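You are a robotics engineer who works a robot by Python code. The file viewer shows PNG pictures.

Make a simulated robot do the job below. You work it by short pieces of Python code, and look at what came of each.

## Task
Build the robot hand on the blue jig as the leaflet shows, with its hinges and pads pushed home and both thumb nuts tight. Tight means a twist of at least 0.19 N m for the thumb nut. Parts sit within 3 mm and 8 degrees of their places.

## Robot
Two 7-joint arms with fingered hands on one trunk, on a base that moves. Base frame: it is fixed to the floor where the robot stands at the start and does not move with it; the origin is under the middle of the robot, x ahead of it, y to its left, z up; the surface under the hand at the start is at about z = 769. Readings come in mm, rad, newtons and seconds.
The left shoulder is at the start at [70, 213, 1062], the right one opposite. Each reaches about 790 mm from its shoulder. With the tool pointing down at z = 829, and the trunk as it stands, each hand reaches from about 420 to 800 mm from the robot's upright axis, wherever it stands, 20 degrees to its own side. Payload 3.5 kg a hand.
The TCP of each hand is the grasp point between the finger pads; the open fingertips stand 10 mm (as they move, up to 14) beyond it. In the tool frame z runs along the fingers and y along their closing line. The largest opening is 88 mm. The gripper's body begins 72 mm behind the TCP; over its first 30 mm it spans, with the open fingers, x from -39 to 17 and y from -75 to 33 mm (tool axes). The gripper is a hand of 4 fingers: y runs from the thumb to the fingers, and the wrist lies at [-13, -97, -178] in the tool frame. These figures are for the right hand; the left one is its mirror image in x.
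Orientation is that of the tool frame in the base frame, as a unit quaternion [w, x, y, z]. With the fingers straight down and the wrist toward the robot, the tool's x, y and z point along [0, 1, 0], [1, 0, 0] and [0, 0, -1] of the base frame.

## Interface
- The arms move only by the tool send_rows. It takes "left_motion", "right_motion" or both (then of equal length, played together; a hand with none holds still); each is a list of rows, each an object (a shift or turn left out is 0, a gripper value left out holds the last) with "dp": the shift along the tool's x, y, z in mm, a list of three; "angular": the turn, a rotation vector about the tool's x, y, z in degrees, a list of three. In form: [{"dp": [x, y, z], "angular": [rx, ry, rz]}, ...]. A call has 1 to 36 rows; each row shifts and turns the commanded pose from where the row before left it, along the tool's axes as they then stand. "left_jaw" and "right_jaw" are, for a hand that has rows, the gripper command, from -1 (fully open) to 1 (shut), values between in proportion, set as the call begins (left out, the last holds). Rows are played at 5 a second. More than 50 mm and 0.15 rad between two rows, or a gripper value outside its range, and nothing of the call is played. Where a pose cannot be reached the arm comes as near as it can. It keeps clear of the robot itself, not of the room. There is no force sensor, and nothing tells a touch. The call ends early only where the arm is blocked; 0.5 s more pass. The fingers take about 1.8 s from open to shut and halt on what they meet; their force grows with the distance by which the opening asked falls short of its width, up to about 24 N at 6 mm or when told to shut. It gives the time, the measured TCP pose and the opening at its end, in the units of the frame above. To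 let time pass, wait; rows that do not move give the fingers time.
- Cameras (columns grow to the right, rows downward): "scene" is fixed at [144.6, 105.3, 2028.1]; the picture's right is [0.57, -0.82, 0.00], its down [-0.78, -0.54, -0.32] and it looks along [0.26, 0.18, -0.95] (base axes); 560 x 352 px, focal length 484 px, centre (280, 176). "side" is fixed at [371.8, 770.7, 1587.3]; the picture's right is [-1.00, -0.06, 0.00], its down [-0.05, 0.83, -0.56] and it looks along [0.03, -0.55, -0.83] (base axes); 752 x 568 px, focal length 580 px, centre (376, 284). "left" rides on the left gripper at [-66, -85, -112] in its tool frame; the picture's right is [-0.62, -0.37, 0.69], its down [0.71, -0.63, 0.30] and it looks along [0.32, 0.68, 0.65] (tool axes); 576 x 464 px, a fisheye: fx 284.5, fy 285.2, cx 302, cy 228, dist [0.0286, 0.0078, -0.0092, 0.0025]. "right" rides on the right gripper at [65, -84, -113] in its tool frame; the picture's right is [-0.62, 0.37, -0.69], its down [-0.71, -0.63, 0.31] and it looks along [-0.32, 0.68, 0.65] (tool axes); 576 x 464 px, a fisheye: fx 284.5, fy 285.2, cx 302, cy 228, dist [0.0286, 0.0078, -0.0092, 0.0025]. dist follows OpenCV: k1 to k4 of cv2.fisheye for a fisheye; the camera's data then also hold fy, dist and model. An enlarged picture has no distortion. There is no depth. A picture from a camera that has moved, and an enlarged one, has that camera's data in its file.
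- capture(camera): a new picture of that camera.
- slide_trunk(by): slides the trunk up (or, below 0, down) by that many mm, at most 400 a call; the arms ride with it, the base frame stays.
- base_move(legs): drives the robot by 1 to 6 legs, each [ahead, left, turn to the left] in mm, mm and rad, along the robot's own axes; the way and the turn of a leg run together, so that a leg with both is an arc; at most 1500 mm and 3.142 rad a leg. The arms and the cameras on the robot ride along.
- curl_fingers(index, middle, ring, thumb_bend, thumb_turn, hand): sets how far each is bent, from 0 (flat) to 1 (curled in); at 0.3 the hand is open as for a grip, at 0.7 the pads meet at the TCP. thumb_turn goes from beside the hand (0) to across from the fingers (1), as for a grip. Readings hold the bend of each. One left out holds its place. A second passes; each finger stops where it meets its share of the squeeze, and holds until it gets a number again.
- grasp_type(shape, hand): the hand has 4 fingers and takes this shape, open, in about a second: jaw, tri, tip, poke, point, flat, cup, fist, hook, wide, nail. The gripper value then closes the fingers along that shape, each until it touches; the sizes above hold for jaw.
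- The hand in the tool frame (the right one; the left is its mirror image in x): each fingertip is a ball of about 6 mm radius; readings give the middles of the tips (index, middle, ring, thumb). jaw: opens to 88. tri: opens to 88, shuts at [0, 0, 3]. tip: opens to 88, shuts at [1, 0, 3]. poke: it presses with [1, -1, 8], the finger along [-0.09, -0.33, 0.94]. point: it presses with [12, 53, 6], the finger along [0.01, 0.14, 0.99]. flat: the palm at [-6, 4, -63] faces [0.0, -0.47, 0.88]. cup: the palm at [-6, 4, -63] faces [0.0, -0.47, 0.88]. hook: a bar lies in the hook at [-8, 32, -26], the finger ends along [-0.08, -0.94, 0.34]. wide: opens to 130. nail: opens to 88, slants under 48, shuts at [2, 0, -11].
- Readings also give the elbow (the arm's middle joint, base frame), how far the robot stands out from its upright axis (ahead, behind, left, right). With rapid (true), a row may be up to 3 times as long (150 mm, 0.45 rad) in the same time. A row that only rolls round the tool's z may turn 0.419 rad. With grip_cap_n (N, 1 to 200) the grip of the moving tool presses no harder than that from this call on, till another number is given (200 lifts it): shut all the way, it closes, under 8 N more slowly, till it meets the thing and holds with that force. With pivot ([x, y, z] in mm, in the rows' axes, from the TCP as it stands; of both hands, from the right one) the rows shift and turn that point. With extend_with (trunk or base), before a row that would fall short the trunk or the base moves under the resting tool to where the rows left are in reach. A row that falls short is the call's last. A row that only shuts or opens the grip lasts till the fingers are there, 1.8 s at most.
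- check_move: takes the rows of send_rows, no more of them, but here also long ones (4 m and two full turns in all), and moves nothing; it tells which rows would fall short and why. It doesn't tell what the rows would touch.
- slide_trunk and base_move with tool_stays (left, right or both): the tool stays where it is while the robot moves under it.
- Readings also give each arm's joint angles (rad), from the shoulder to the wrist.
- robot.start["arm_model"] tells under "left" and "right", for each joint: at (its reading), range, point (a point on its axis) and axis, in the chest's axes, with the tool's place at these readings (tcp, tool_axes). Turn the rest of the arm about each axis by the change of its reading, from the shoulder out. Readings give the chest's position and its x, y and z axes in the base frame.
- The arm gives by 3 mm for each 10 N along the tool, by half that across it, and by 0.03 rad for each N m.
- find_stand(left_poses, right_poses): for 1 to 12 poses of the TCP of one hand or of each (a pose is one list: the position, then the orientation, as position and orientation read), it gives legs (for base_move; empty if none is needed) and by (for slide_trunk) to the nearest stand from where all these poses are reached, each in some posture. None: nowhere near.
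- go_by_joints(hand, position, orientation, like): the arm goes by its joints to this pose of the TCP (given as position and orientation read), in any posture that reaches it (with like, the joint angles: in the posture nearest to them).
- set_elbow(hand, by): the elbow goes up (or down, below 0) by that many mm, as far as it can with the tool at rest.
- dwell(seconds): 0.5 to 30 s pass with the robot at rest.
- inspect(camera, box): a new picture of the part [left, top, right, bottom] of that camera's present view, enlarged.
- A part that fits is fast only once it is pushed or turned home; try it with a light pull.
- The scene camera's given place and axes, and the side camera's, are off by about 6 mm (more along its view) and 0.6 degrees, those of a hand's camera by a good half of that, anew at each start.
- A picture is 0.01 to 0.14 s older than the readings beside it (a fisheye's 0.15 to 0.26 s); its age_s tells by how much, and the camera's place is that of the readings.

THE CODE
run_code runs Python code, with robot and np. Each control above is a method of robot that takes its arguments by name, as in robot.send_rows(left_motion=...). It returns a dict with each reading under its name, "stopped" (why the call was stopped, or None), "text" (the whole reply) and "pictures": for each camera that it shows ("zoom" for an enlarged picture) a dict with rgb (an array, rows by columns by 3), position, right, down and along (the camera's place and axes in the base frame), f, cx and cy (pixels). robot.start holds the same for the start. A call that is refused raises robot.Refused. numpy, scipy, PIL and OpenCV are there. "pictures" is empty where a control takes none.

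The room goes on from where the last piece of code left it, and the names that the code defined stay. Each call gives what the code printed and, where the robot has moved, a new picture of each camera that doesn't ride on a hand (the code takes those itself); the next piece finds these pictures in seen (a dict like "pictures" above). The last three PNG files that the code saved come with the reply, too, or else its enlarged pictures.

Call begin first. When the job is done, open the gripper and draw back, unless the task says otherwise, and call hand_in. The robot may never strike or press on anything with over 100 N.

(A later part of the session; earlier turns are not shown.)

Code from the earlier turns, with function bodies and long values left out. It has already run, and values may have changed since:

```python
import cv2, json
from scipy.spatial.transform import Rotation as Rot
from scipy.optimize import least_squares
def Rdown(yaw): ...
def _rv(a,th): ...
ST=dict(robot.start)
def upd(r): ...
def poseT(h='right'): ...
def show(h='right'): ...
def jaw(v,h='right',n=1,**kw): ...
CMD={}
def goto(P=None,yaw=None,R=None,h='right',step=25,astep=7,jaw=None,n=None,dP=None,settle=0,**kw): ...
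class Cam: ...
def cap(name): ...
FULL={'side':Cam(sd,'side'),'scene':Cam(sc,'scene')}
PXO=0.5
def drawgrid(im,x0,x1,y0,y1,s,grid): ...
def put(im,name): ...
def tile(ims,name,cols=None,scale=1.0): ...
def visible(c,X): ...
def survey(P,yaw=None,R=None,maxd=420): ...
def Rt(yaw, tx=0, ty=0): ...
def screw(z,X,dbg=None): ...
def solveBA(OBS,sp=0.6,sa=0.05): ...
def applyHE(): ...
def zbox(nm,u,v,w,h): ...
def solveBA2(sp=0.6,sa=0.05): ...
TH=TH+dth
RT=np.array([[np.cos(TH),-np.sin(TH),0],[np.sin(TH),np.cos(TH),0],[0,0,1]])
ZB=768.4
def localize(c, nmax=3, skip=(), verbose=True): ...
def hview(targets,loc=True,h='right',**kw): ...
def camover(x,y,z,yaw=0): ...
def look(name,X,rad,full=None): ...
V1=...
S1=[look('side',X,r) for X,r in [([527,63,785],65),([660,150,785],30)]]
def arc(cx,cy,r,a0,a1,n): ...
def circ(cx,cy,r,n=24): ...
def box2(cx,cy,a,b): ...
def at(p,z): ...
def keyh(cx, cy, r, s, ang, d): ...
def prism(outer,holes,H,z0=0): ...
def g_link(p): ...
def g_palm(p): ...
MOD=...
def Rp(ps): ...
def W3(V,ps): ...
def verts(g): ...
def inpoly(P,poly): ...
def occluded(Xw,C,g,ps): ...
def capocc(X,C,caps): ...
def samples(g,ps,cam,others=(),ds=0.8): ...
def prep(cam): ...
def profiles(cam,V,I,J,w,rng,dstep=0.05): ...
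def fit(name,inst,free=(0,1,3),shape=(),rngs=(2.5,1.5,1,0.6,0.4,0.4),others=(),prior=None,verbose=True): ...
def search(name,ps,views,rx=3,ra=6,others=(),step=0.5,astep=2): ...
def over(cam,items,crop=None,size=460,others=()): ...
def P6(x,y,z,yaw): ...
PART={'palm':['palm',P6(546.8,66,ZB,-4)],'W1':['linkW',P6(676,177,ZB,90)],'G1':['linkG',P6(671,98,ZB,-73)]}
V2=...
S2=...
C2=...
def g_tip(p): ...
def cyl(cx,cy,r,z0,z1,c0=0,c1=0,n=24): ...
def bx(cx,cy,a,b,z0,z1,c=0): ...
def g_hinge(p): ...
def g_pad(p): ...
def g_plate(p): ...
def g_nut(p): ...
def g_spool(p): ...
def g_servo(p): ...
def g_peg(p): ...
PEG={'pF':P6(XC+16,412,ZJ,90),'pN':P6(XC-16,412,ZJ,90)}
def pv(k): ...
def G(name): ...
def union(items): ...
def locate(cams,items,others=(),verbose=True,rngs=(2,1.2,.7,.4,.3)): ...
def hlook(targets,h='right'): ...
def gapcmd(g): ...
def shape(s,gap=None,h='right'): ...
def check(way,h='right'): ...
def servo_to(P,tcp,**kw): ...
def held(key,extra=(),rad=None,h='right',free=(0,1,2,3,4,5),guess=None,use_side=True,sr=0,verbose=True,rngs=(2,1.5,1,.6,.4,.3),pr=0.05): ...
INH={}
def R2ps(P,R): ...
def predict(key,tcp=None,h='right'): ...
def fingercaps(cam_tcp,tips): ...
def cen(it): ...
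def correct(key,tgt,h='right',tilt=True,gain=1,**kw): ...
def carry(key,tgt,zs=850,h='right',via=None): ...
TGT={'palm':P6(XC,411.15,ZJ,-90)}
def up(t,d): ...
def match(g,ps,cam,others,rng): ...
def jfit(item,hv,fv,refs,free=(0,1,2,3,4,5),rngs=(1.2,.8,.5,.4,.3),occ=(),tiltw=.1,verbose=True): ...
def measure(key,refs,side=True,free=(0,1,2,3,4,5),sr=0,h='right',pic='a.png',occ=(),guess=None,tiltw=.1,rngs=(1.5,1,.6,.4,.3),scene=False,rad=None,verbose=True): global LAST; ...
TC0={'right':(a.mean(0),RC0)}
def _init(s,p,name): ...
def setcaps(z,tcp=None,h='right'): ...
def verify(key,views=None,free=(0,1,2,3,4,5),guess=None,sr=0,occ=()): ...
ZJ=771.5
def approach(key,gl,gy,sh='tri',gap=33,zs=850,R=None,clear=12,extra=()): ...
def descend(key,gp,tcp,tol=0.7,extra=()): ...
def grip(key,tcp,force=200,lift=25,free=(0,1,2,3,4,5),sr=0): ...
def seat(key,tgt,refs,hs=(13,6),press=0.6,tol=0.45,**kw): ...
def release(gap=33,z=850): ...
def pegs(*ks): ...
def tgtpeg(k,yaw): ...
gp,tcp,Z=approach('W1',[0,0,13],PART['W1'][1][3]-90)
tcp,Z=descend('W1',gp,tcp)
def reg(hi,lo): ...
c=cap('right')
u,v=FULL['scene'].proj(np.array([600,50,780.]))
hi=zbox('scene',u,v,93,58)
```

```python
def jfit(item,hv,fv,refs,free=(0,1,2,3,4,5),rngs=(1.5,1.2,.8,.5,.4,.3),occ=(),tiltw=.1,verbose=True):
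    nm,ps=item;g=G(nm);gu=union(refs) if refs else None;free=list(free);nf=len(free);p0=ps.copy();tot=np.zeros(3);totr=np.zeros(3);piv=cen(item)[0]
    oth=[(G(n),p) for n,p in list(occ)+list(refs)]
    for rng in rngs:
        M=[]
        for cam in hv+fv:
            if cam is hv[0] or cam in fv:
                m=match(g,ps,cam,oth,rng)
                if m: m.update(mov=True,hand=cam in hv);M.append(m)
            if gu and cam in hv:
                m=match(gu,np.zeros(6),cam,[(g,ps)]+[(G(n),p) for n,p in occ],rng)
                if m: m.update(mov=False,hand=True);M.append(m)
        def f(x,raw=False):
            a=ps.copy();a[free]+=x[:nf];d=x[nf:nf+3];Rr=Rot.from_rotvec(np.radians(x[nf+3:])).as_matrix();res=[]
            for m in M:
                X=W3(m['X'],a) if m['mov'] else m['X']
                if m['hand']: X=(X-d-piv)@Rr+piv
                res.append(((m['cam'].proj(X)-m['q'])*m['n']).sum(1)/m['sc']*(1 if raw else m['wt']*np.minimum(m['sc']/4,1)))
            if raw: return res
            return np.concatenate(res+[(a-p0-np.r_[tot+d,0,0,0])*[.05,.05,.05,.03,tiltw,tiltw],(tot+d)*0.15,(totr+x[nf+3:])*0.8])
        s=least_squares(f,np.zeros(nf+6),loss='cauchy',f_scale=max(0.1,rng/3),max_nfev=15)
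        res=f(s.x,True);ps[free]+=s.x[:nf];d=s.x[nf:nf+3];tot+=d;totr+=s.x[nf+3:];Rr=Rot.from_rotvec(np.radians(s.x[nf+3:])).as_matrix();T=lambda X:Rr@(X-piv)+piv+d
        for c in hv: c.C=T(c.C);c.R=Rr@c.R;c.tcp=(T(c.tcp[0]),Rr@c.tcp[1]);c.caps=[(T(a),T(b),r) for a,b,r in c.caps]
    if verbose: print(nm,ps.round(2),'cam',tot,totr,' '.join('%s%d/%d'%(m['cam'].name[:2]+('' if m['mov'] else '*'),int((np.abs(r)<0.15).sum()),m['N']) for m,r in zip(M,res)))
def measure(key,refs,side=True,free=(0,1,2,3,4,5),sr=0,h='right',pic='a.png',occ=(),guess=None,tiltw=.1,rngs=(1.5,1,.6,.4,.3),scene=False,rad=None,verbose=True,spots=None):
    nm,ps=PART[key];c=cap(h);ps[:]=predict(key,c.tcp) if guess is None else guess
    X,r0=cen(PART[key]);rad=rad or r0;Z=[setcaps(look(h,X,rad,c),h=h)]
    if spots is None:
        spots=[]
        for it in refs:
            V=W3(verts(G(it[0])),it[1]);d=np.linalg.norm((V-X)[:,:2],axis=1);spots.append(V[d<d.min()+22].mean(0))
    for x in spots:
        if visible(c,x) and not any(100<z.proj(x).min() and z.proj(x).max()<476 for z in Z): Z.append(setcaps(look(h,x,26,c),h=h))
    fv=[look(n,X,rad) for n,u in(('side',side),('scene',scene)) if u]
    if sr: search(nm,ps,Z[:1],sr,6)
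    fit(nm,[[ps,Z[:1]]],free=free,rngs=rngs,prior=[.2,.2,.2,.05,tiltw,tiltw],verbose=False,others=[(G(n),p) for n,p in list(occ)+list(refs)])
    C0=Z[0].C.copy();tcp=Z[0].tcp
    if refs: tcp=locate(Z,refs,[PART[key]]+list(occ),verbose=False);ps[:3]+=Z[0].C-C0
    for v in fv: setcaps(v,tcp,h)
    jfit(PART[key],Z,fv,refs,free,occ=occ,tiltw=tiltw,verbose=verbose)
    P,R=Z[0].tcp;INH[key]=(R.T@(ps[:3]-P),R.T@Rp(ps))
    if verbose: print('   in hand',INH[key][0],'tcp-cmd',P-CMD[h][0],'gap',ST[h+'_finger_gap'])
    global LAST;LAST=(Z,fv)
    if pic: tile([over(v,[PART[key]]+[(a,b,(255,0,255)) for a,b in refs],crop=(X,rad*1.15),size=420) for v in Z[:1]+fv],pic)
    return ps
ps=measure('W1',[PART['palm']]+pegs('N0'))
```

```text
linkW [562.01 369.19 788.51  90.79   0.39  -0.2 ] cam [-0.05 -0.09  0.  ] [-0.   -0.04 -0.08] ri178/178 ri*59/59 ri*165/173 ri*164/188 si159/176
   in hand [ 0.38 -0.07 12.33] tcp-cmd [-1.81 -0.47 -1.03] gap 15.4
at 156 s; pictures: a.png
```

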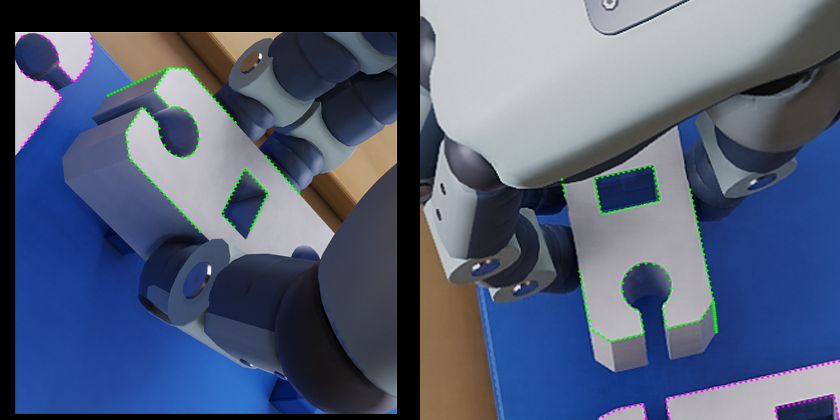

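```python
ok=seat('W1',TGT['W1'],[PART['palm']]+pegs('N0'));print(ok)
if ok: release()
```

```text
linkW [562.02 369.19 788.5   90.79   0.38  -0.19] cam [-0.05 -0.08  0.  ] [-0.   -0.05 -0.07] ri178/178 ri*59/59 ri*164/173 ri*165/188 si154/176
   in hand [ 0.38 -0.07 12.34] tcp-cmd [-1.81 -0.47 -1.03] gap 15.4
linkW [565.12 370.77 785.32  90.19   0.23  -0.15] cam [-0.08 -0.1   0.12] [-0.2  -0.17 -0.12] ri179/179 ri*78/78 ri*168/170 ri*165/191 si153/201
   in hand [ 0.49 -0.26 12.18] tcp-cmd [-0.41  0.   -0.36] gap 15.4
linkW [563.45 369.66 784.13  89.32  -0.41  -0.08] cam [-0.07 -0.09  0.14] [-0.25 -0.14 -0.11] ri180/180 ri*71/71 ri*172/177 ri*164/191 si154/198
   in hand [ 0.52 -0.09 12.38] tcp-cmd [-0.99 -0.45 -0.55] gap 15.5
linkW [563.27 370.26 784.54  89.71   0.04   0.19] cam [-0.    0.03  0.21] [-0.27 -0.07  0.02] ri179/179 ri*72/74 ri*170/173 ri*162/189 si195/198
   in hand [ 0.59 -0.07 12.42] tcp-cmd [-1.58 -0.42 -0.46] gap 15.5
linkW [564.73 370.08 783.92  90.18   0.25  -0.21] cam [-0.1  -0.12  0.09] [-0.12 -0.2  -0.14] ri179/179 ri*75/78 ri*168/172 ri*167/190 si165/177
   in hand [ 0.58 -0.11 12.38] tcp-cmd [-0.72 -0.54 -1.08] gap 15.5
linkW [563.64 370.39 778.02  90.28   0.17  -0.29] cam [-0.01 -0.02  0.16] [-0.24 -0.08 -0.01] ri179/179 ri*68/70 ri*177/177 ri*172/192 si165/176
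   in hand [ 0.61 -0.05 12.43] tcp-cmd [-1.06 -0.35 -0.52] gap 15.5
linkW [563.72 370.31 771.85  90.18  -0.31   0.13] cam [ 0.02 -0.14  0.28] [-0.37 -0.3  -0.02] ri180/182 ri*77/78 ri*170/193 si194/201
   in hand [ 0.55 -0.08 12.16] tcp-cmd [-0.87 -0.3   0.17] gap 15.5
True
at 167 s; pictures: scene, side, a.png
```

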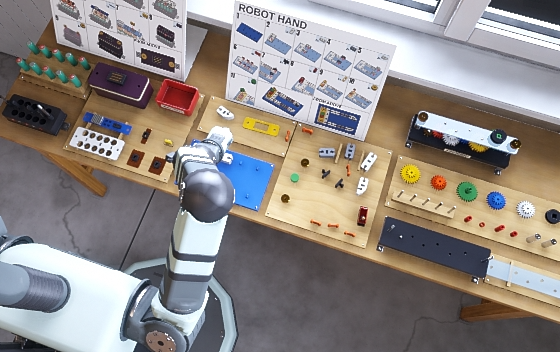

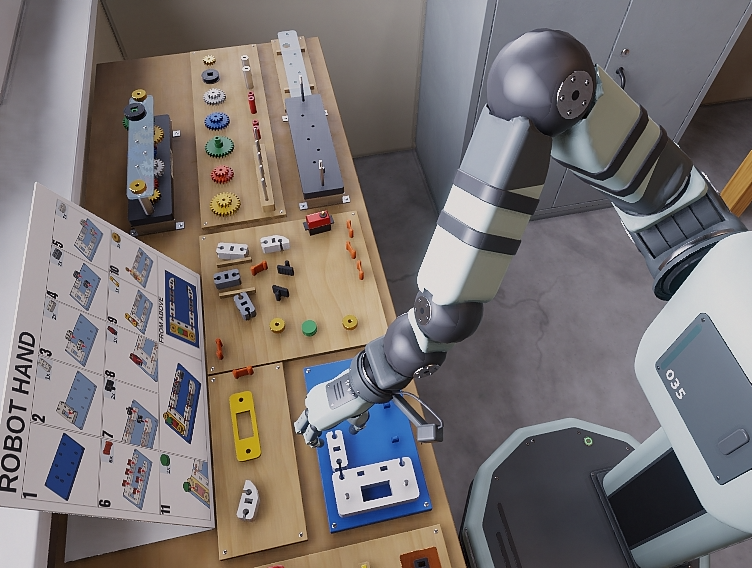

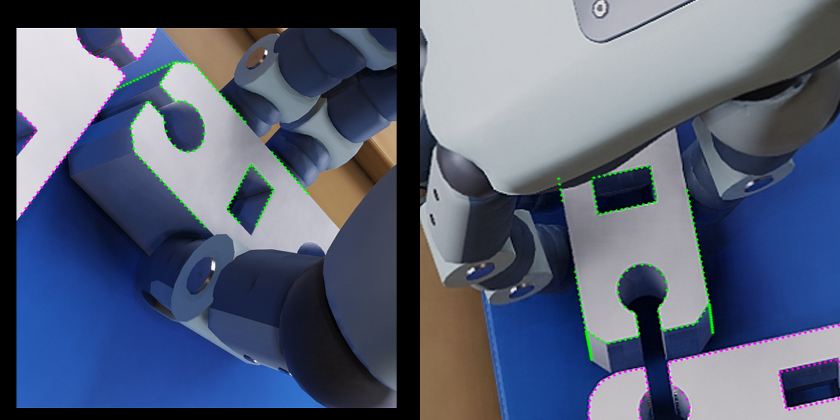

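```python
PART['W1'][1][:]=P6(563.75,370.25,ZJ,90.1)
MOD['rail']=[lambda p:{'loops':[at(box2(0,0,p['L'],p['W']),p['H'])],'hulls':[bx(0,0,p['L'],p['W'],0,p['H'])],'solids':[(box2(0,0,p['L'],p['W']),[],0,p['H'])]},dict(L=60,W=5,H=9)]
RL=[P6(678,9,ZB,0),P6(678,72,ZB,0)]
vs=[[V2[4],V2[5],S2[1],C2[1]],[V2[4],V1[2],S2[1],S1[2],C2[1]]]
oth=[(G(PART[k][0]),PART[k][1]) for k in('W2','G1','G2')]
for p,v in zip(RL,vs): search('rail',p,v,4,0,oth)
fit('rail',[[p,v] for p,v in zip(RL,vs)],shape=['L','W','H'],others=oth)
def plan(x0,x1,y0,y1,s=4,marks=(),name='a.png',keys=None):
    im=np.full((int((x1-x0)*s),int((y1-y0)*s),3),255,np.uint8);T=lambda P:np.round(np.c_[(y1-P[:,1])*s,(x1-P[:,0])*s]).astype(np.int32)
    for nm,ps in list(PART.values())+[('rail',p) for p in RL]:
        for o,hs,z0,z1 in G(nm)['solids']:
            for q in [o]+list(hs): cv2.polylines(im,[T(W3(at(q,z1),ps))],True,(0,0,0),1)
    for P,r in marks: cv2.circle(im,tuple(int(a) for a in T(np.array([P]))[0]),int(r*s),(255,0,0),1)
    drawgrid(im,x0,x1,y0,y1,s,20);put(im,name);return im
def tipsat(gp,yaw,gap,sh='tri'):
    R=Rdown(yaw);y=gap/2+6.5
    return [(gp+R@np.array(t),6) for t in ([[7.4,y,3],[-7,y,3],[0,-y,3]] if sh=='tri' else [[0,y,3],[0,-y,3]])]
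mk=[]
for k,y in(('W2',72.9),('G2',93.6),('G1',18.2),('tB',92.3)): mk+=tipsat(PART[k][1][:3],y,30)
im=plan(570,740,-70,130,4,mk)
tile([im,over(V2[4],[('rail',p) for p in RL],crop=([680,35,775],40),size=680)],'a.png')
```

```text
rail [[678.65, 9.25, 768.4, 0.05, 0.0, 0.0], [679.22, 68.54, 768.4, 0.12, 0.0, 0.0]] [('right', 288, 72), ('right', 276, 70), ('side', 346, 231), ('scene', 346, 191), ('right', 230, 223), ('right', 336, 191), ('side', 325, 295), ('side', 325, 290), ('scene', 346, 242)]
{'L': 59.52, 'W': 5.75, 'H': 9.01}
at 167 s; pictures: a.png
```

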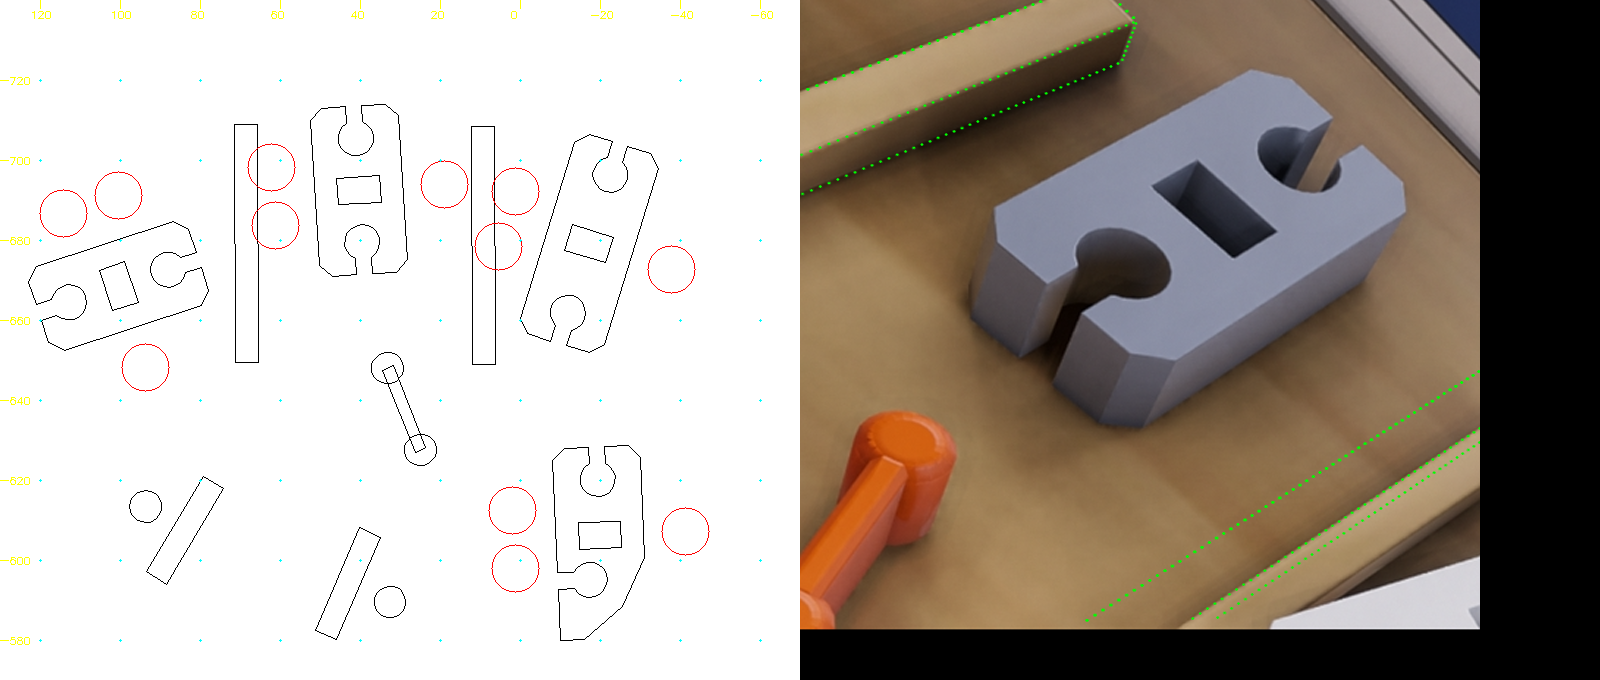

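```python
RL[0][1]=3.5;fit('rail',[[RL[0],vs[0]]],others=oth)
def where():
    c=RT.T@np.array(ST['chest position']);a=np.array(ST['chest axes'])[0];return c[0],c[1],np.arctan2(a[1],a[0])-TH
def drive(x,y,hd=0):
    x0,y0,h0=where();d=_rv([0,0,1],-h0)@np.array([x-x0,y-y0,0]);legs=[[float(d[0]),float(d[1]),0.]]
    if abs(np.radians(hd)-h0)>0.02: legs.append([0,0,float(np.radians(hd)-h0)])
    upd(robot.base_move(legs=legs));upd(robot.dwell(seconds=0.5))
    for h in CMD: CMD[h]=list(cap(h).tcp) if h in TC0 else list(poseT(h))
    print('at',np.round(where(),3))
print(where())
goto([530,280,880],45)
drive(130,240)
gp,tcp,Z=approach('W2',[3,0,18.6],PART['W2'][1][3]+90,gap=31)
tile([over(Z[0],[PART['W2'],('rail',RL[0])],size=500),look('side',gp,40)],'a.png')
```

```text
rail [[679.09, 3.5, 768.4, 0.05, 0.0, 0.0]] [('right', 245, 237), ('right', 286, 277), ('side', 346, 290), ('scene', 346, 228)]
(np.float64(54.64059782276381), np.float64(483.96076810994816), np.float64(-0.002595711342960383))
at [131.  241.1   0. ]
every row is in reach
locate [ 0.27 -0.24  0.04] [(202, 202)] TCP [680.48 -17.65 803.28] yaw 72.83 tcp-cmd [-1.56  0.42 -1.12]
locate [ 0.88 -0.36 -0.4 ] [(208, 208)] TCP [682.65 -17.95 801.15] yaw 72.75 tcp-cmd [-0.95  0.54 -1.37]
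at 176 s; pictures: scene, side, a.png
```

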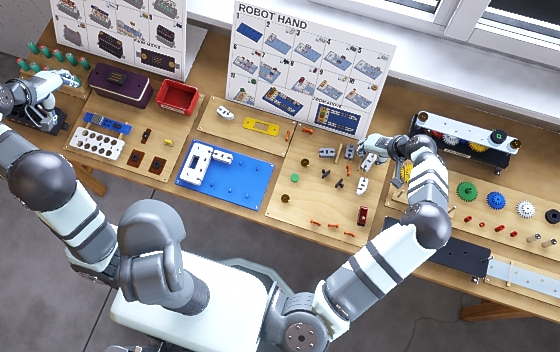

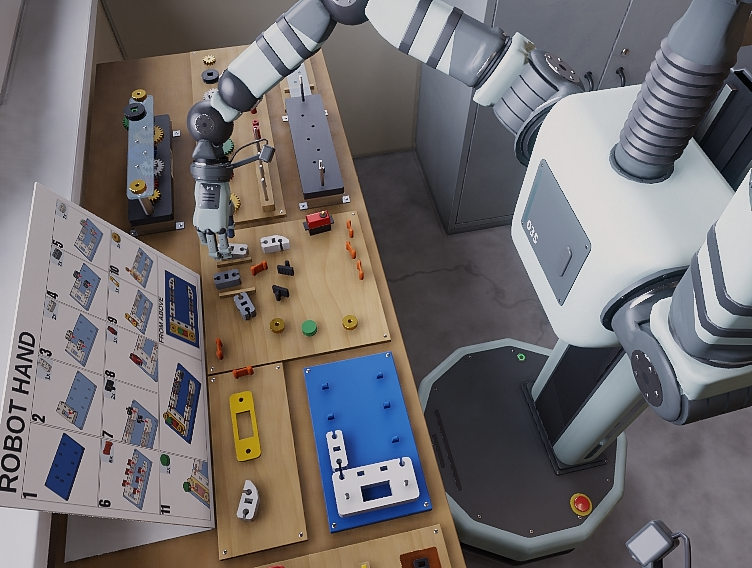

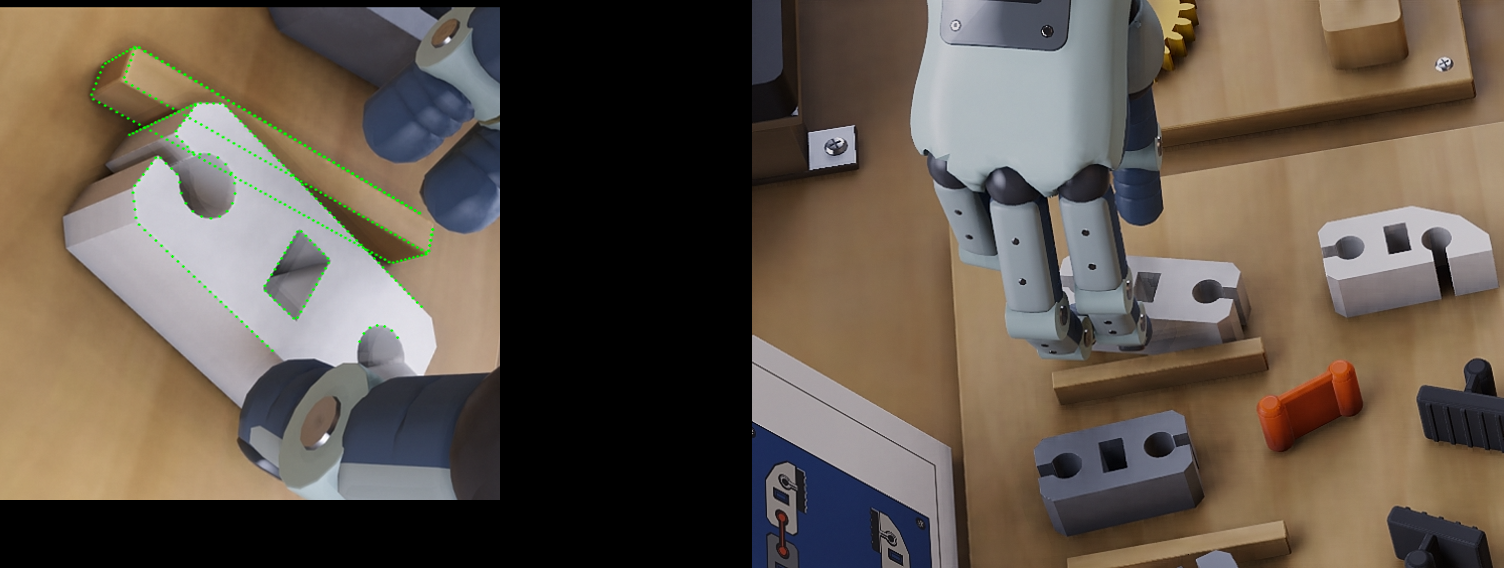

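```python
tcp,Z=descend('W2',gp,tcp)
Z1=grip('W2',tcp)
tile([over(Z[0],[],crop=(gp,35),size=400),over(Z1[0],[PART['W2']],size=400)],'a.png')
```

```text
locate [ 0.36 -0.32 -0.19] [(195, 195)] TCP [682.7  -18.61 787.42] yaw 72.91 tcp-cmd [-0.28  0.01 -0.95]
locate [0.65 0.13 0.73] [(196, 196)] TCP [683.53 -18.42 787.98] yaw 72.81 tcp-cmd [ 1.21 -0.34  0.03]
locate [ 0.3  -0.51 -0.29] [(190, 190)] TCP [681.34 -17.72 787.69] yaw 72.75 tcp-cmd [0.51 0.02 0.73]
gap 16.2 [[7.0, 12.0, 4.1], [-7.0, 15.1, 3.3], [-21.1, -6.1, -48.3], [-0.3, -16.4, 2.2]]
linkW [[676.87, -18.97, 791.74, -13.01, -1.17, -1.62]] [('right', 172, 170)]
in hand [ 2.19 -1.08 17.88] yaw rel -85.83
at 182 s; pictures: scene, side, a.png
```

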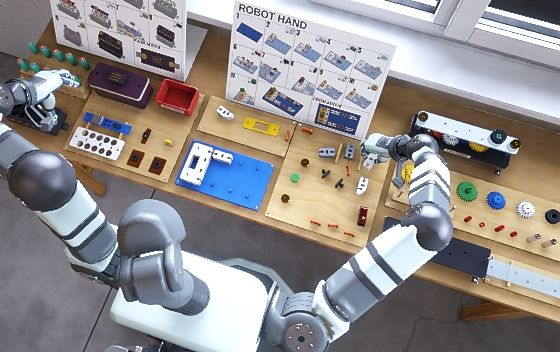

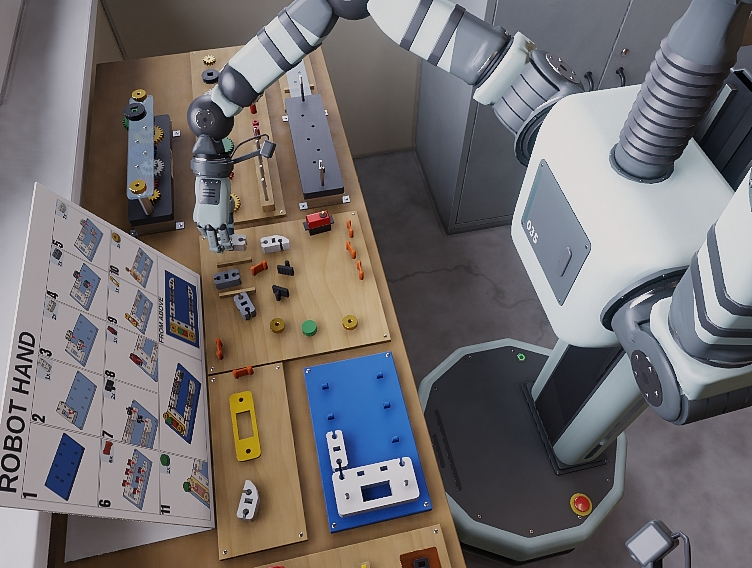

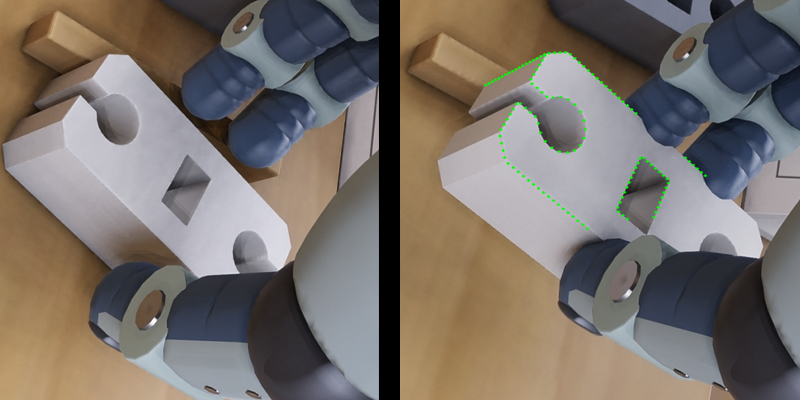

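```python
goto([None,None,860],step=15);goto([580,20,870],20)
drive(50,540)
TGT['W2']=tgtpeg('N0',-90)
carry('W2',up(TGT['W2'],20))
refs=[PART['palm'],PART['W1']]
ok=seat('W2',TGT['W2'],refs,tol=0.7);print(ok)
if ok: release()
```

```text
at [ 49.41 539.7    0.01]
linkW [477.92 367.33 791.22 -88.41  -1.29   1.  ] cam [-0.29  0.01  0.27] [0.46 0.21 0.04] ri177/178 ri*50/54 ri*182/183 si176/183
   in hand [-0.11 -0.98 17.89] tcp-cmd [-1.72 -0.6  -0.21] gap 14.6
linkW [480.54 370.87 784.87 -89.76  -0.33   0.24] cam [-0.55  0.22  0.81] [ 0.1   0.43 -0.07] ri176/177 ri*65/66 ri*189/190 si177/191
   in hand [-0.25 -0.98 17.93] tcp-cmd [-0.88  0.39  0.22] gap 14.6
linkW [480.   369.58 783.12 -89.61  -0.06  -0.06] cam [ 0.35 -0.14 -0.42] [-0.1  -0.15  0.08] ri176/178 ri*61/62 ri*185/186 si184/199
   in hand [-0.15 -1.24 17.71] tcp-cmd [-0.51 -0.29 -1.37] gap 14.6
linkW [479.9  370.27 778.34 -90.13   0.06  -0.02] cam [-0.34  0.11  0.55] [-0.08  0.31 -0.03] ri174/175 ri*77/78 ri*189/190 si181/196
   in hand [-0.4  -0.78 18.17] tcp-cmd [-0.71  0.07 -0.08] gap 14.6
linkW [479.71 370.32 771.78 -89.98  -0.26   0.24] cam [-0.04 -0.06  0.24] [-0.36  0.11 -0.05] ri173/175 ri*79/80 ri*189/190 si179/195
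   in hand [-0.4  -0.97 17.84] tcp-cmd [-0.78  0.22  0.48] gap 14.6
True
at 200 s; pictures: scene, side, a.png
```

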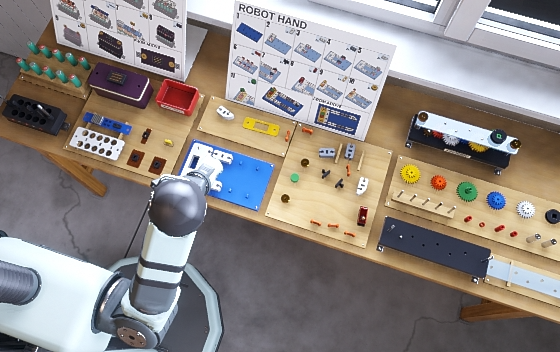

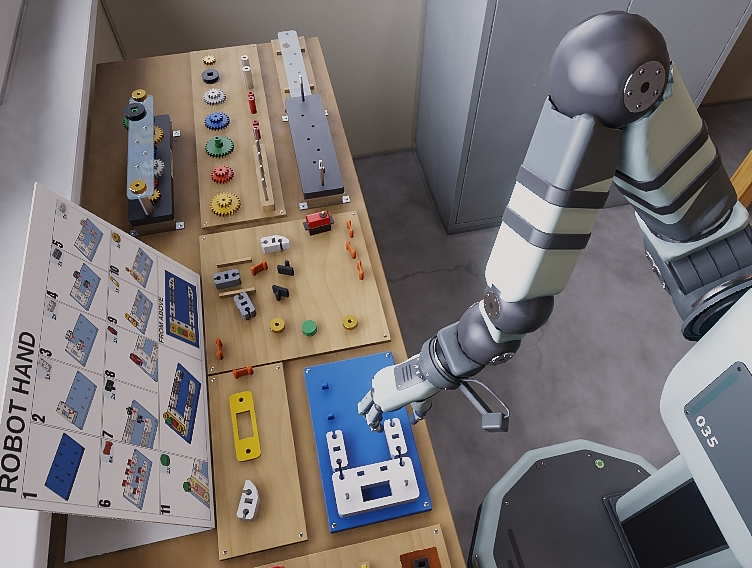

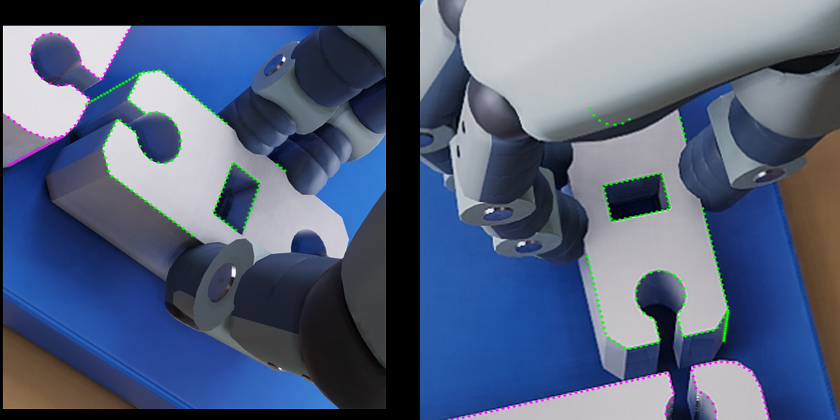

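```python
PART['W2'][1][:]=P6(479.72,370.3,ZJ,-90)
goto([520,300,870],10)
drive(80,440)
gp,tcp,Z=approach('G1',[0,0,13],PART['G1'][1][3]+90,gap=33)
tcp,Z=descend('G1',gp,tcp,tol=1.2)
Z1=grip('G1',tcp)
TGT['G1']=tgtpeg('F1',-90)
carry('G1',up(TGT['G1'],20))
refs=[PART['W1'],PART['W2']]
ok=seat('G1',TGT['G1'],refs,tol=0.8,hs=(14,6));print(ok)
if ok: release()
```

```text
at [ 80.98 440.75   0.01]
every row is in reach
locate [ 1.37  0.14 -0.66] [(196, 196)] TCP [670.03 100.55 804.08] yaw 18.44 tcp-cmd [ 1.43  0.14 -0.32]
note: off by [2.81 2.11 1.78] 0.3 deg
locate [ 1.    0.45 -0.33] [(196, 196)] TCP [668.72 100.73 802.35] yaw 18.44 tcp-cmd [1.55 0.46 0.63]
locate [-1.17 -0.46  0.72] [(175, 175)] TCP [667.7  100.59 782.29] yaw 18.38 tcp-cmd [0.65 0.64 1.52]
note: off by [2.24 0.46 2.22] 0.3 deg
locate [ 0.38  0.13 -0.25] [(183, 183)] TCP [669.1   99.28 781.53] yaw 18.32 tcp-cmd [ 1.14 -0.49  1.64]
note: off by [3.08 0.17 0.74] 0.3 deg
locate [ 0.64  0.27 -1.04] [(174, 174)] TCP [668.46 100.81 780.16] yaw 18.39 tcp-cmd [ 1.01 -0.1   0.41]
gap 13.6 [[7.9, 13.1, 2.5], [-7.1, 12.5, 4.5], [-21.3, -6.3, -52.8], [0.0, -14.8, 1.9]]
linkG [[665.41, 102.77, 794.39, -70.48, 0.09, 2.31]] [('right', 174, 174)]
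in hand [ 0.59 -1.27 11.12] yaw rel -88.85
note: off by [ 1.21  3.17 -0.37] 0.2 deg
linkG [563.63 320.03 790.93 -93.37  -0.6   -1.03] cam [-0.08 -0.03  0.05] [-0.07 -0.08 -0.1 ] ri172/172 ri*59/59 ri*195/195 ri*207/238 si188/201
   in hand [ 0.73 -1.34 11.45] tcp-cmd [-0.22  2.78 -0.22] gap 13.4
linkG [564.52 316.46 785.07 -87.29   1.58   0.57] cam [-0.26 -0.02  0.09] [-0.05 -0.18 -0.3 ] ri118/175 ri*50/50 ri*188/188 ri*207/242 si164/183
   in hand [ 1.2  -1.68 11.08] tcp-cmd [ 0.76  1.66 -1.  ] gap 13.4
linkG [564.11 315.98 785.56 -86.28  -0.65  -0.27] cam [-0.1  -0.09  0.11] [-0.1  -0.14 -0.1 ] ri168/169 ri*60/60 ri*193/193 ri*213/241 si141/165
   in hand [-0.04 -1.08 11.45] tcp-cmd [ 0.44  1.73 -0.64] gap 13.4
linkG [563.48 316.97 785.97 -95.77  -1.08  -0.55] cam [-0.12 -0.05  0.12] [-0.13 -0.09 -0.13] ri169/172 ri*53/53 ri*195/195 ri*219/242 si169/171
   in hand [ 0.43 -1.71 11.33] tcp-cmd [ 0.65  1.12 -0.26] gap 13.3
linkG [563.46 316.38 786.21 -90.14  -0.16   0.  ] cam [-0.06 -0.04  0.07] [-0.12 -0.11 -0.07] ri169/171 ri*49/49 ri*185/185 ri*215/232 si120/207
   in hand [ 0.36 -1.7  11.34] tcp-cmd [0.21 0.43 0.46] gap 13.3
linkG [564.17 316.71 779.3  -87.02  -4.64  -0.42] cam [-0.08  0.    0.02] [-0.02 -0.22 -0.13] ri172/178 ri*61/61 ri*187/187 ri*207/231 si143/195
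   in hand [ 0.04 -2.01 11.01] tcp-cmd [0.81 0.36 1.94] gap 13.3
not following
linkG [564.16 316.71 779.29 -87.03  -4.66  -0.4 ] cam [-0.08  0.    0.03] [-0.03 -0.23 -0.13] ri172/178 ri*75/75 ri*187/187 ri*206/231 si141/194
   in hand [ 0.03 -2.01 11.03] tcp-cmd [0.81 0.36 1.95] gap 13.3
False
at 227 s; pictures: scene, side, a.png
```

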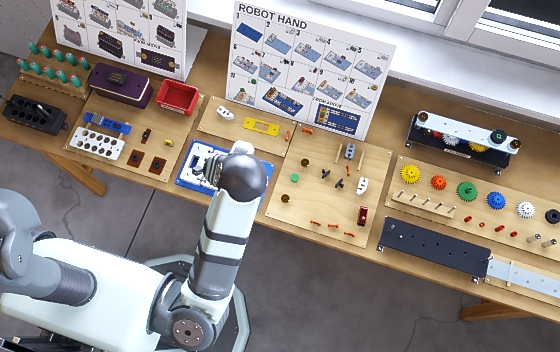

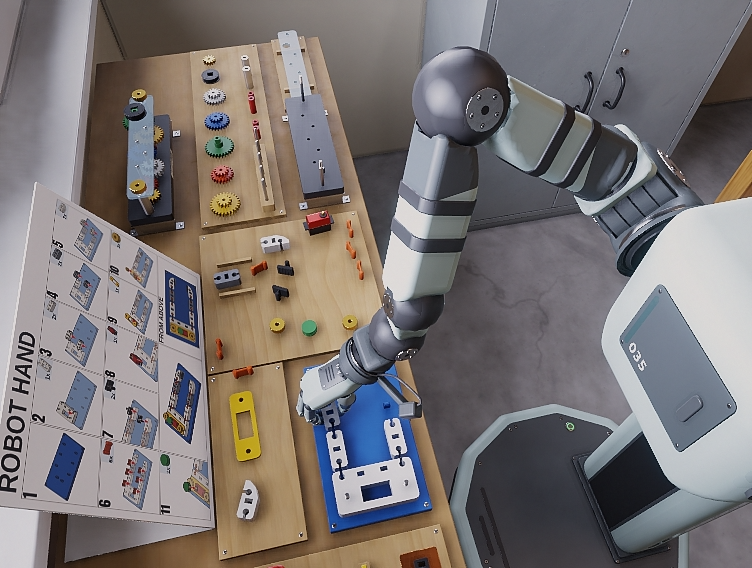

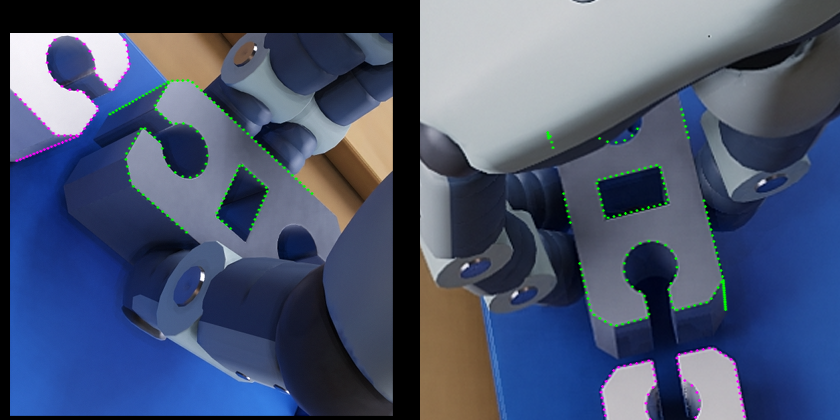

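```python
r=jaw(1,n=3,grip_cap_n=8);print(r['right_fingertips'])
for i in range(3):
    r=upd(robot.dwell(seconds=0.5));measure('G1',refs,pic='a.png');print(r['right_fingertips'])
```

```text
[[7.1, 13.1, 2.9], [-7.0, 12.1, 4.1], [-20.9, -2.6, -54.6], [1.0, -16.6, 2.9]]
linkG [564.13 317.11 777.29 -90.75  -0.21   0.32] cam [ 0.   -0.03  0.  ] [-0.03 -0.14 -0.02] ri176/176 ri*74/74 ri*188/188 ri*204/230 si208/216
   in hand [ 0.37 -2.26 11.2 ] tcp-cmd [1.02 0.43 0.13] gap 16.9
[[7.1, 13.1, 2.9], [-7.0, 12.1, 4.1], [-20.9, -2.6, -54.6], [0.6, -17.3, 2.1]]
linkG [564.09 317.07 777.06 -91.17  -1.01   0.6 ] cam [-0.01 -0.03  0.05] [-0.09 -0.12 -0.03] ri177/177 ri*62/62 ri*187/187 ri*206/229 si209/217
   in hand [ 0.25 -2.22 11.38] tcp-cmd [0.94 0.52 0.07] gap 16.0
[[7.1, 13.1, 2.9], [-7.0, 12.1, 4.1], [-20.9, -2.6, -54.6], [0.8, -17.1, 3.1]]
linkG [564.08 317.06 777.04 -91.19  -0.95   0.63] cam [-0.02 -0.03  0.06] [-0.11 -0.08 -0.04] ri177/177 ri*62/62 ri*187/187 ri*210/229 si208/215
   in hand [ 0.27 -2.21 11.38] tcp-cmd [0.93 0.48 0.06] gap 16.0
[[7.1, 13.1, 2.9], [-7.0, 12.1, 4.1], [-20.9, -2.6, -54.6], [0.8, -17.1, 3.1]]
at 230 s; pictures: scene, side, a.png
```

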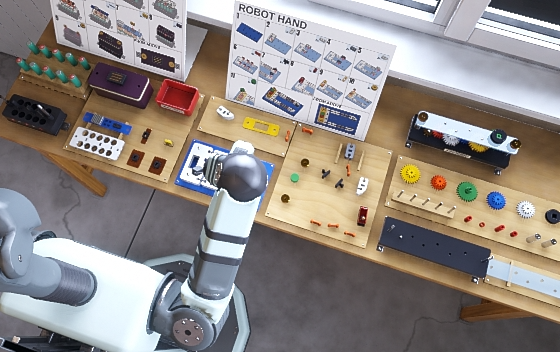

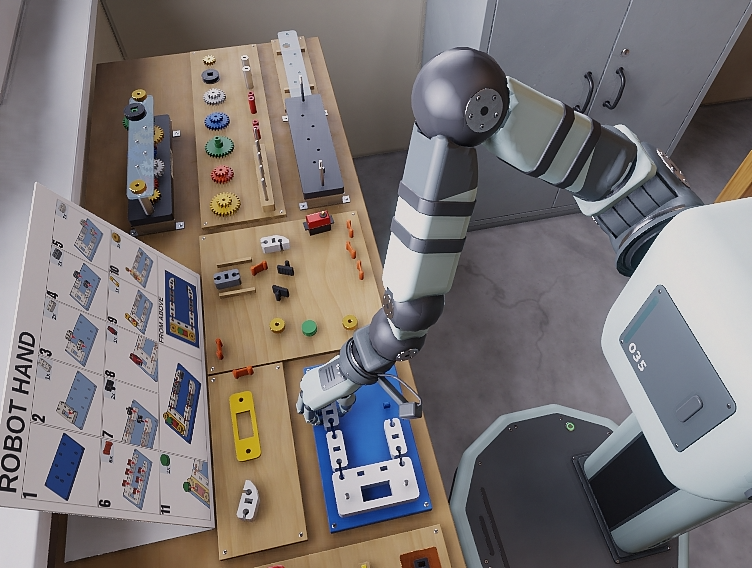

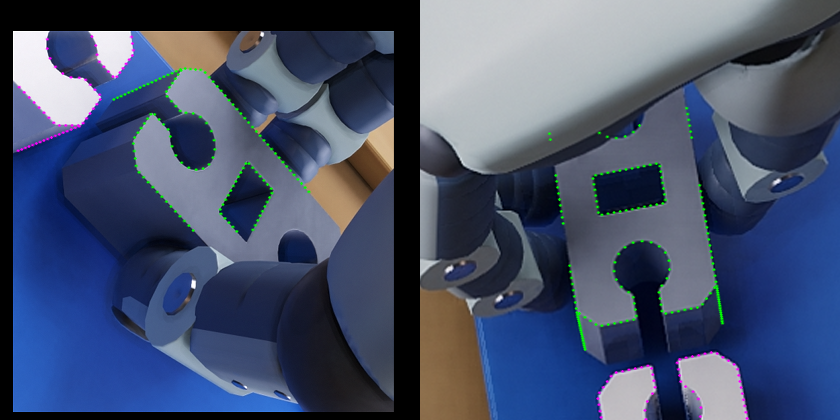

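```python
goto(dP=[-0.2,0,-6.3],step=2.5,settle=3);ps=measure('G1',refs,pic=None)
assert abs(ps[2]-ZJ)<0.8
release();PART['G1'][1][2]=ZJ;PART['G1'][1][4:]=0
def drive(x,y,hd=0):
    x0,y0,h0=where();d=_rv([0,0,1],-h0)@np.array([x-x0,y-y0,0]);legs=[[float(d[0]),float(d[1]),0.]]
    if abs(np.radians(hd)-h0)>0.02: legs.append([0,0,float(np.radians(hd)-h0)])
    pre={h:poseT(h) for h in CMD}
    upd(robot.base_move(legs=legs));upd(robot.dwell(seconds=0.5))
    for h in CMD:
        P,R=poseT(h);dR=Rot.from_rotvec([0,0,where()[2]-h0]).as_matrix()
        CMD[h]=[P*[1,1,0]+[0,0,CMD[h][0][2]],dR@CMD[h][1]]
    print('at',np.round(where(),3))
CMD['right'][0]=CMD['right'][0]+[0.8,0.6,0]
goto([560,250,870],50)
drive(150,280)
gp,tcp,Z=approach('G2',[0,-0.5,17.3],PART['G2'][1][3]+90,gap=29)
tcp,Z=descend('G2',gp,tcp,tol=1.2)
Z1=grip('G2',tcp,force=8)
tile([over(Z[0],[],crop=(gp,35),size=400),over(Z1[0],[PART['G2']],size=400)],'a.png')
```

```text
linkG [564.05 317.22 771.59 -89.91   0.2    0.83] cam [-0.05 -0.16 -0.09] [ 0.23 -0.23 -0.12] ri172/174 ri*60/60 ri*204/226 si207/215
   in hand [ 0.13 -1.85 11.12] tcp-cmd [0.74 0.72 0.64] gap 16.8
at [149.75 280.03   0.01]
every row is in reach
locate [ 0.27 -0.31  0.36] [(174, 174)] TCP [691.27  40.49 805.25] yaw 93.85 tcp-cmd [-1.34  0.62  0.85]
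locate [ 1.11 -0.38 -0.18] [(189, 189)] TCP [692.83  39.54 801.34] yaw 93.88 tcp-cmd [-1.12  0.3   0.8 ]
locate [-0.   -0.93 -0.38] [(170, 170)] TCP [693.    40.42 786.36] yaw 93.92 tcp-cmd [-0.72  0.86  1.46]
gap 18.0 [[7.3, 14.2, 4.2], [-6.6, 14.9, 3.1], [-21.9, -5.8, -50.7], [0.3, -15.8, 1.8]]
linkG [[692.78, 39.43, 793.57, 6.14, -0.62, -0.51]] [('right', 159, 149)]
in hand [ 0.44 -0.53 17.65] yaw rel -87.75
at 248 s; pictures: scene, side, a.png
```

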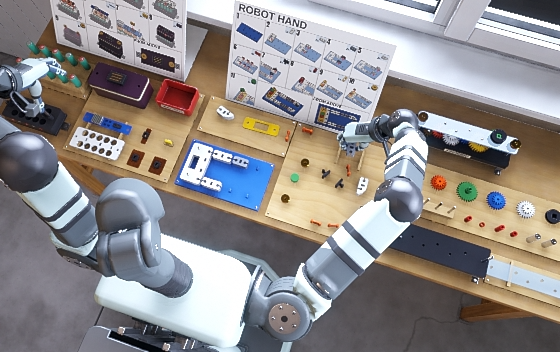

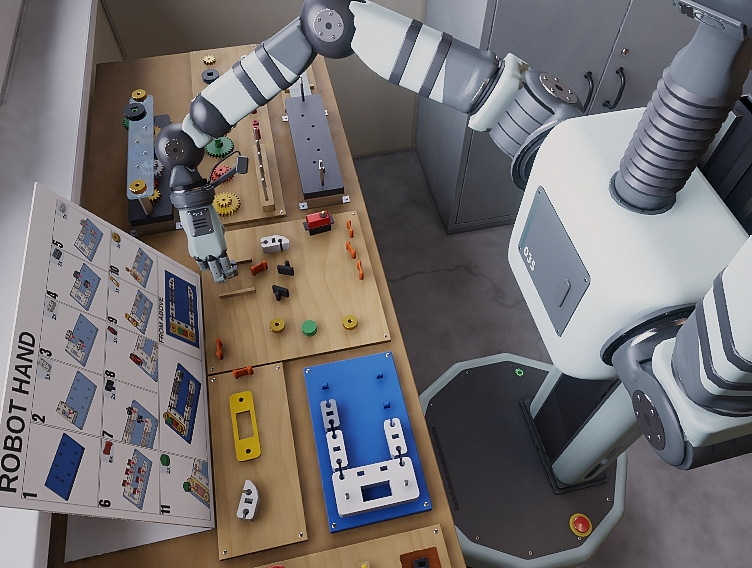

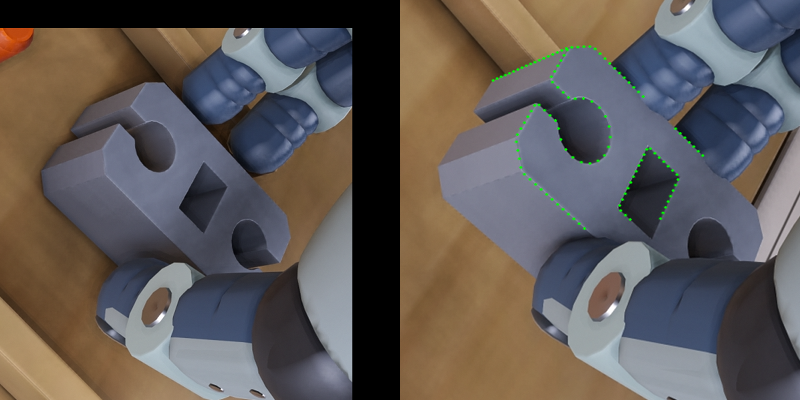

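```python
goto([None,None,860],step=15);goto([600,60,870],20)
drive(50,500)
TGT['G2']=tgtpeg('N1',-90)
carry('G2',up(TGT['G2'],20))
refs=[PART['W2'],PART['W1']]
ok=seat('G2',TGT['G2'],refs,tol=0.9,hs=(14,6));print(ok)
if ok: release();PART['G2'][1][2]=ZJ;PART['G2'][1][4:]=0
```

```text
at [ 50.92 499.19   0.01]
linkG [478.18 315.62 791.07 -89.56  -0.5   -0.22] cam [-0.21 -0.06 -0.35] [ 0.05 -0.3  -0.48] ri156/158 ri*43/43 ri*195/195 si182/196
   in hand [ 0.24 -0.34 17.9 ] tcp-cmd [-1.99 -1.2  -0.18] gap 17.9
linkG [479.6  318.49 786.28 -90.41   0.43   0.23] cam [-0.17 -0.03 -0.2 ] [ 0.16 -0.09 -0.32] ri157/157 ri*61/61 ri*197/197 si188/200
   in hand [ 0.19 -0.25 18.05] tcp-cmd [-2.16  0.06  0.75] gap 17.9
linkG [480.5  317.41 785.15 -89.91   0.06  -0.5 ] cam [-0.15 -0.06 -0.38] [ 0.25 -0.21 -0.39] ri156/157 ri*58/58 ri*196/196 si182/200
   in hand [ 0.15 -0.16 18.16] tcp-cmd [-1.67  0.36  0.49] gap 17.9
linkG [479.95 316.62 777.35 -90.39   0.68   0.02] cam [-0.1  -0.01 -0.37] [ 0.4  -0.14 -0.26] ri158/159 ri*59/59 ri*195/195 si178/193
   in hand [ 0.74 -0.35 17.99] tcp-cmd [-1.27 -0.75  0.17] gap 18.2
linkG [479.93 317.15 771.27 -90.32   0.21   0.4 ] cam [-0.21  0.01 -0.16] [ 0.18 -0.05 -0.38] ri151/153 ri*64/64 ri*183/184 si176/191
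   in hand [ 0.45 -1.12 17.61] tcp-cmd [-0.47  0.12  0.18] gap 18.5
True
at 267 s; pictures: scene, side, a.png
```

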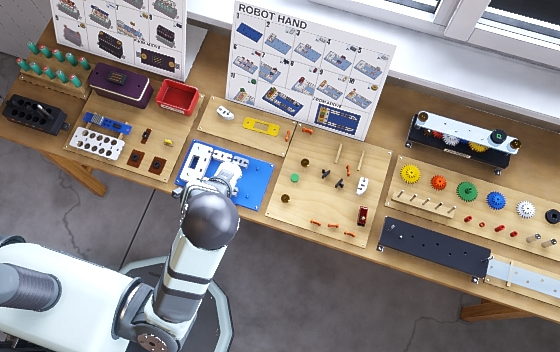

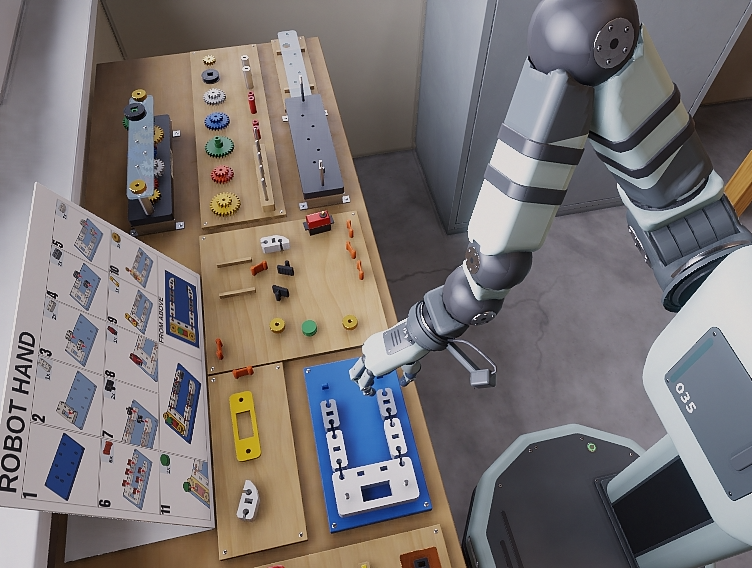

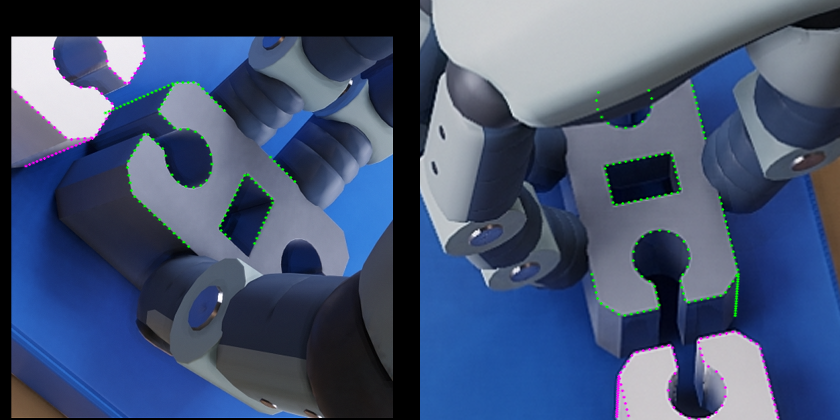

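```python
goto([530,330,870],0)
drive(130,620)
gp,tcp,Z=approach('tA',[-4,0,13],PART['tA'][1][3]+90,gap=33)
tcp,Z=descend('tA',gp,tcp,tol=1.3)
Z1=grip('tA',tcp,force=8)
goto([None,None,860],step=15);goto([620,380,870],0)
drive(50,460)
TGT['tA']=tgtpeg('N2',-90)
carry('tA',up(TGT['tA'],20))
refs=[PART['G2'],PART['W2'],PART['G1']]
ok=seat('tA',TGT['tA'],refs,tol=0.9,hs=(14,6));print(ok)
if ok: release();PART['tA'][1][2]=ZJ;PART['tA'][1][4:]=0
```

```text
at [129.2  621.26   0.  ]
every row is in reach
note: off by [-0.39  1.63  2.5 ] 0.4 deg
locate [ 1.17  0.1  -1.24] [(183, 181)] TCP [691.4  419.68 806.01] yaw -20.50 tcp-cmd [-0.69  2.51  1.61]
locate [ 0.9   0.75 -0.54] [(190, 190)] TCP [691.21 416.88 800.48] yaw -20.36 tcp-cmd [-1.57  2.23  0.69]
locate [ 0.54 -0.03 -0.26] [(150, 150)] TCP [693.26 417.16 781.67] yaw -20.40 tcp-cmd [-0.4   2.23  0.96]
gap 18.5 [[6.9, 14.6, 3.2], [-6.5, 15.2, 2.9], [-21.3, -6.2, -51.7], [0.7, -15.6, 2.0]]
tipA [[691.47, 411.12, 791.82, -108.85, -0.48, 1.23]] [('right', 149, 149)]
in hand [-4.62 -0.5  12.78] yaw rel -88.37
at [ 49.22 462.32   0.01]
tipA [477.89 267.69 790.35 -89.55  -0.1   -0.07] cam [-0.25  0.01 -0.07] [-0.04 -0.23 -0.26] ri150/150 ri*51/51 ri*228/228 ri*308/308 si189/214
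   in hand [-4.42 -0.11 12.91] tcp-cmd [-2.4  -0.46 -1.05] gap 18.2
tipA [480.36 267.63 785.99 -90.03   0.09   0.01] cam [ 0.12 -0.04 -0.63] [ 0.27 -0.51 -0.05] ri153/153 ri*45/55 ri*190/217 ri*308/309 si171/213
   in hand [-4.36 -0.26 12.82] tcp-cmd [-1.72 -0.97 -0.64] gap 18.2
tipA [479.96 267.91 776.93 -90.32  -0.57   0.72] cam [-0.02 -0.01 -0.36] [ 0.26 -0.4  -0.13] ri151/151 ri*70/70 ri*220/220 ri*304/304 si181/209
   in hand [-4.62 -0.4  12.83] tcp-cmd [-1.32 -0.83 -1.19] gap 18.2
tipA [479.74 267.8  771.41 -93.11  -0.08   0.09] cam [-0.12 -0.01  0.02] [0.17 0.05 0.05] ri148/149 ri*62/65 ri*293/304 ri*258/258 si179/205
   in hand [-4.5  -0.44 12.71] tcp-cmd [-1.44 -1.07 -0.8 ] gap 19.2
True
note: off by [-3.26  0.31  0.5 ] 0.4 deg
at 296 s; pictures: scene, side, a.png
```

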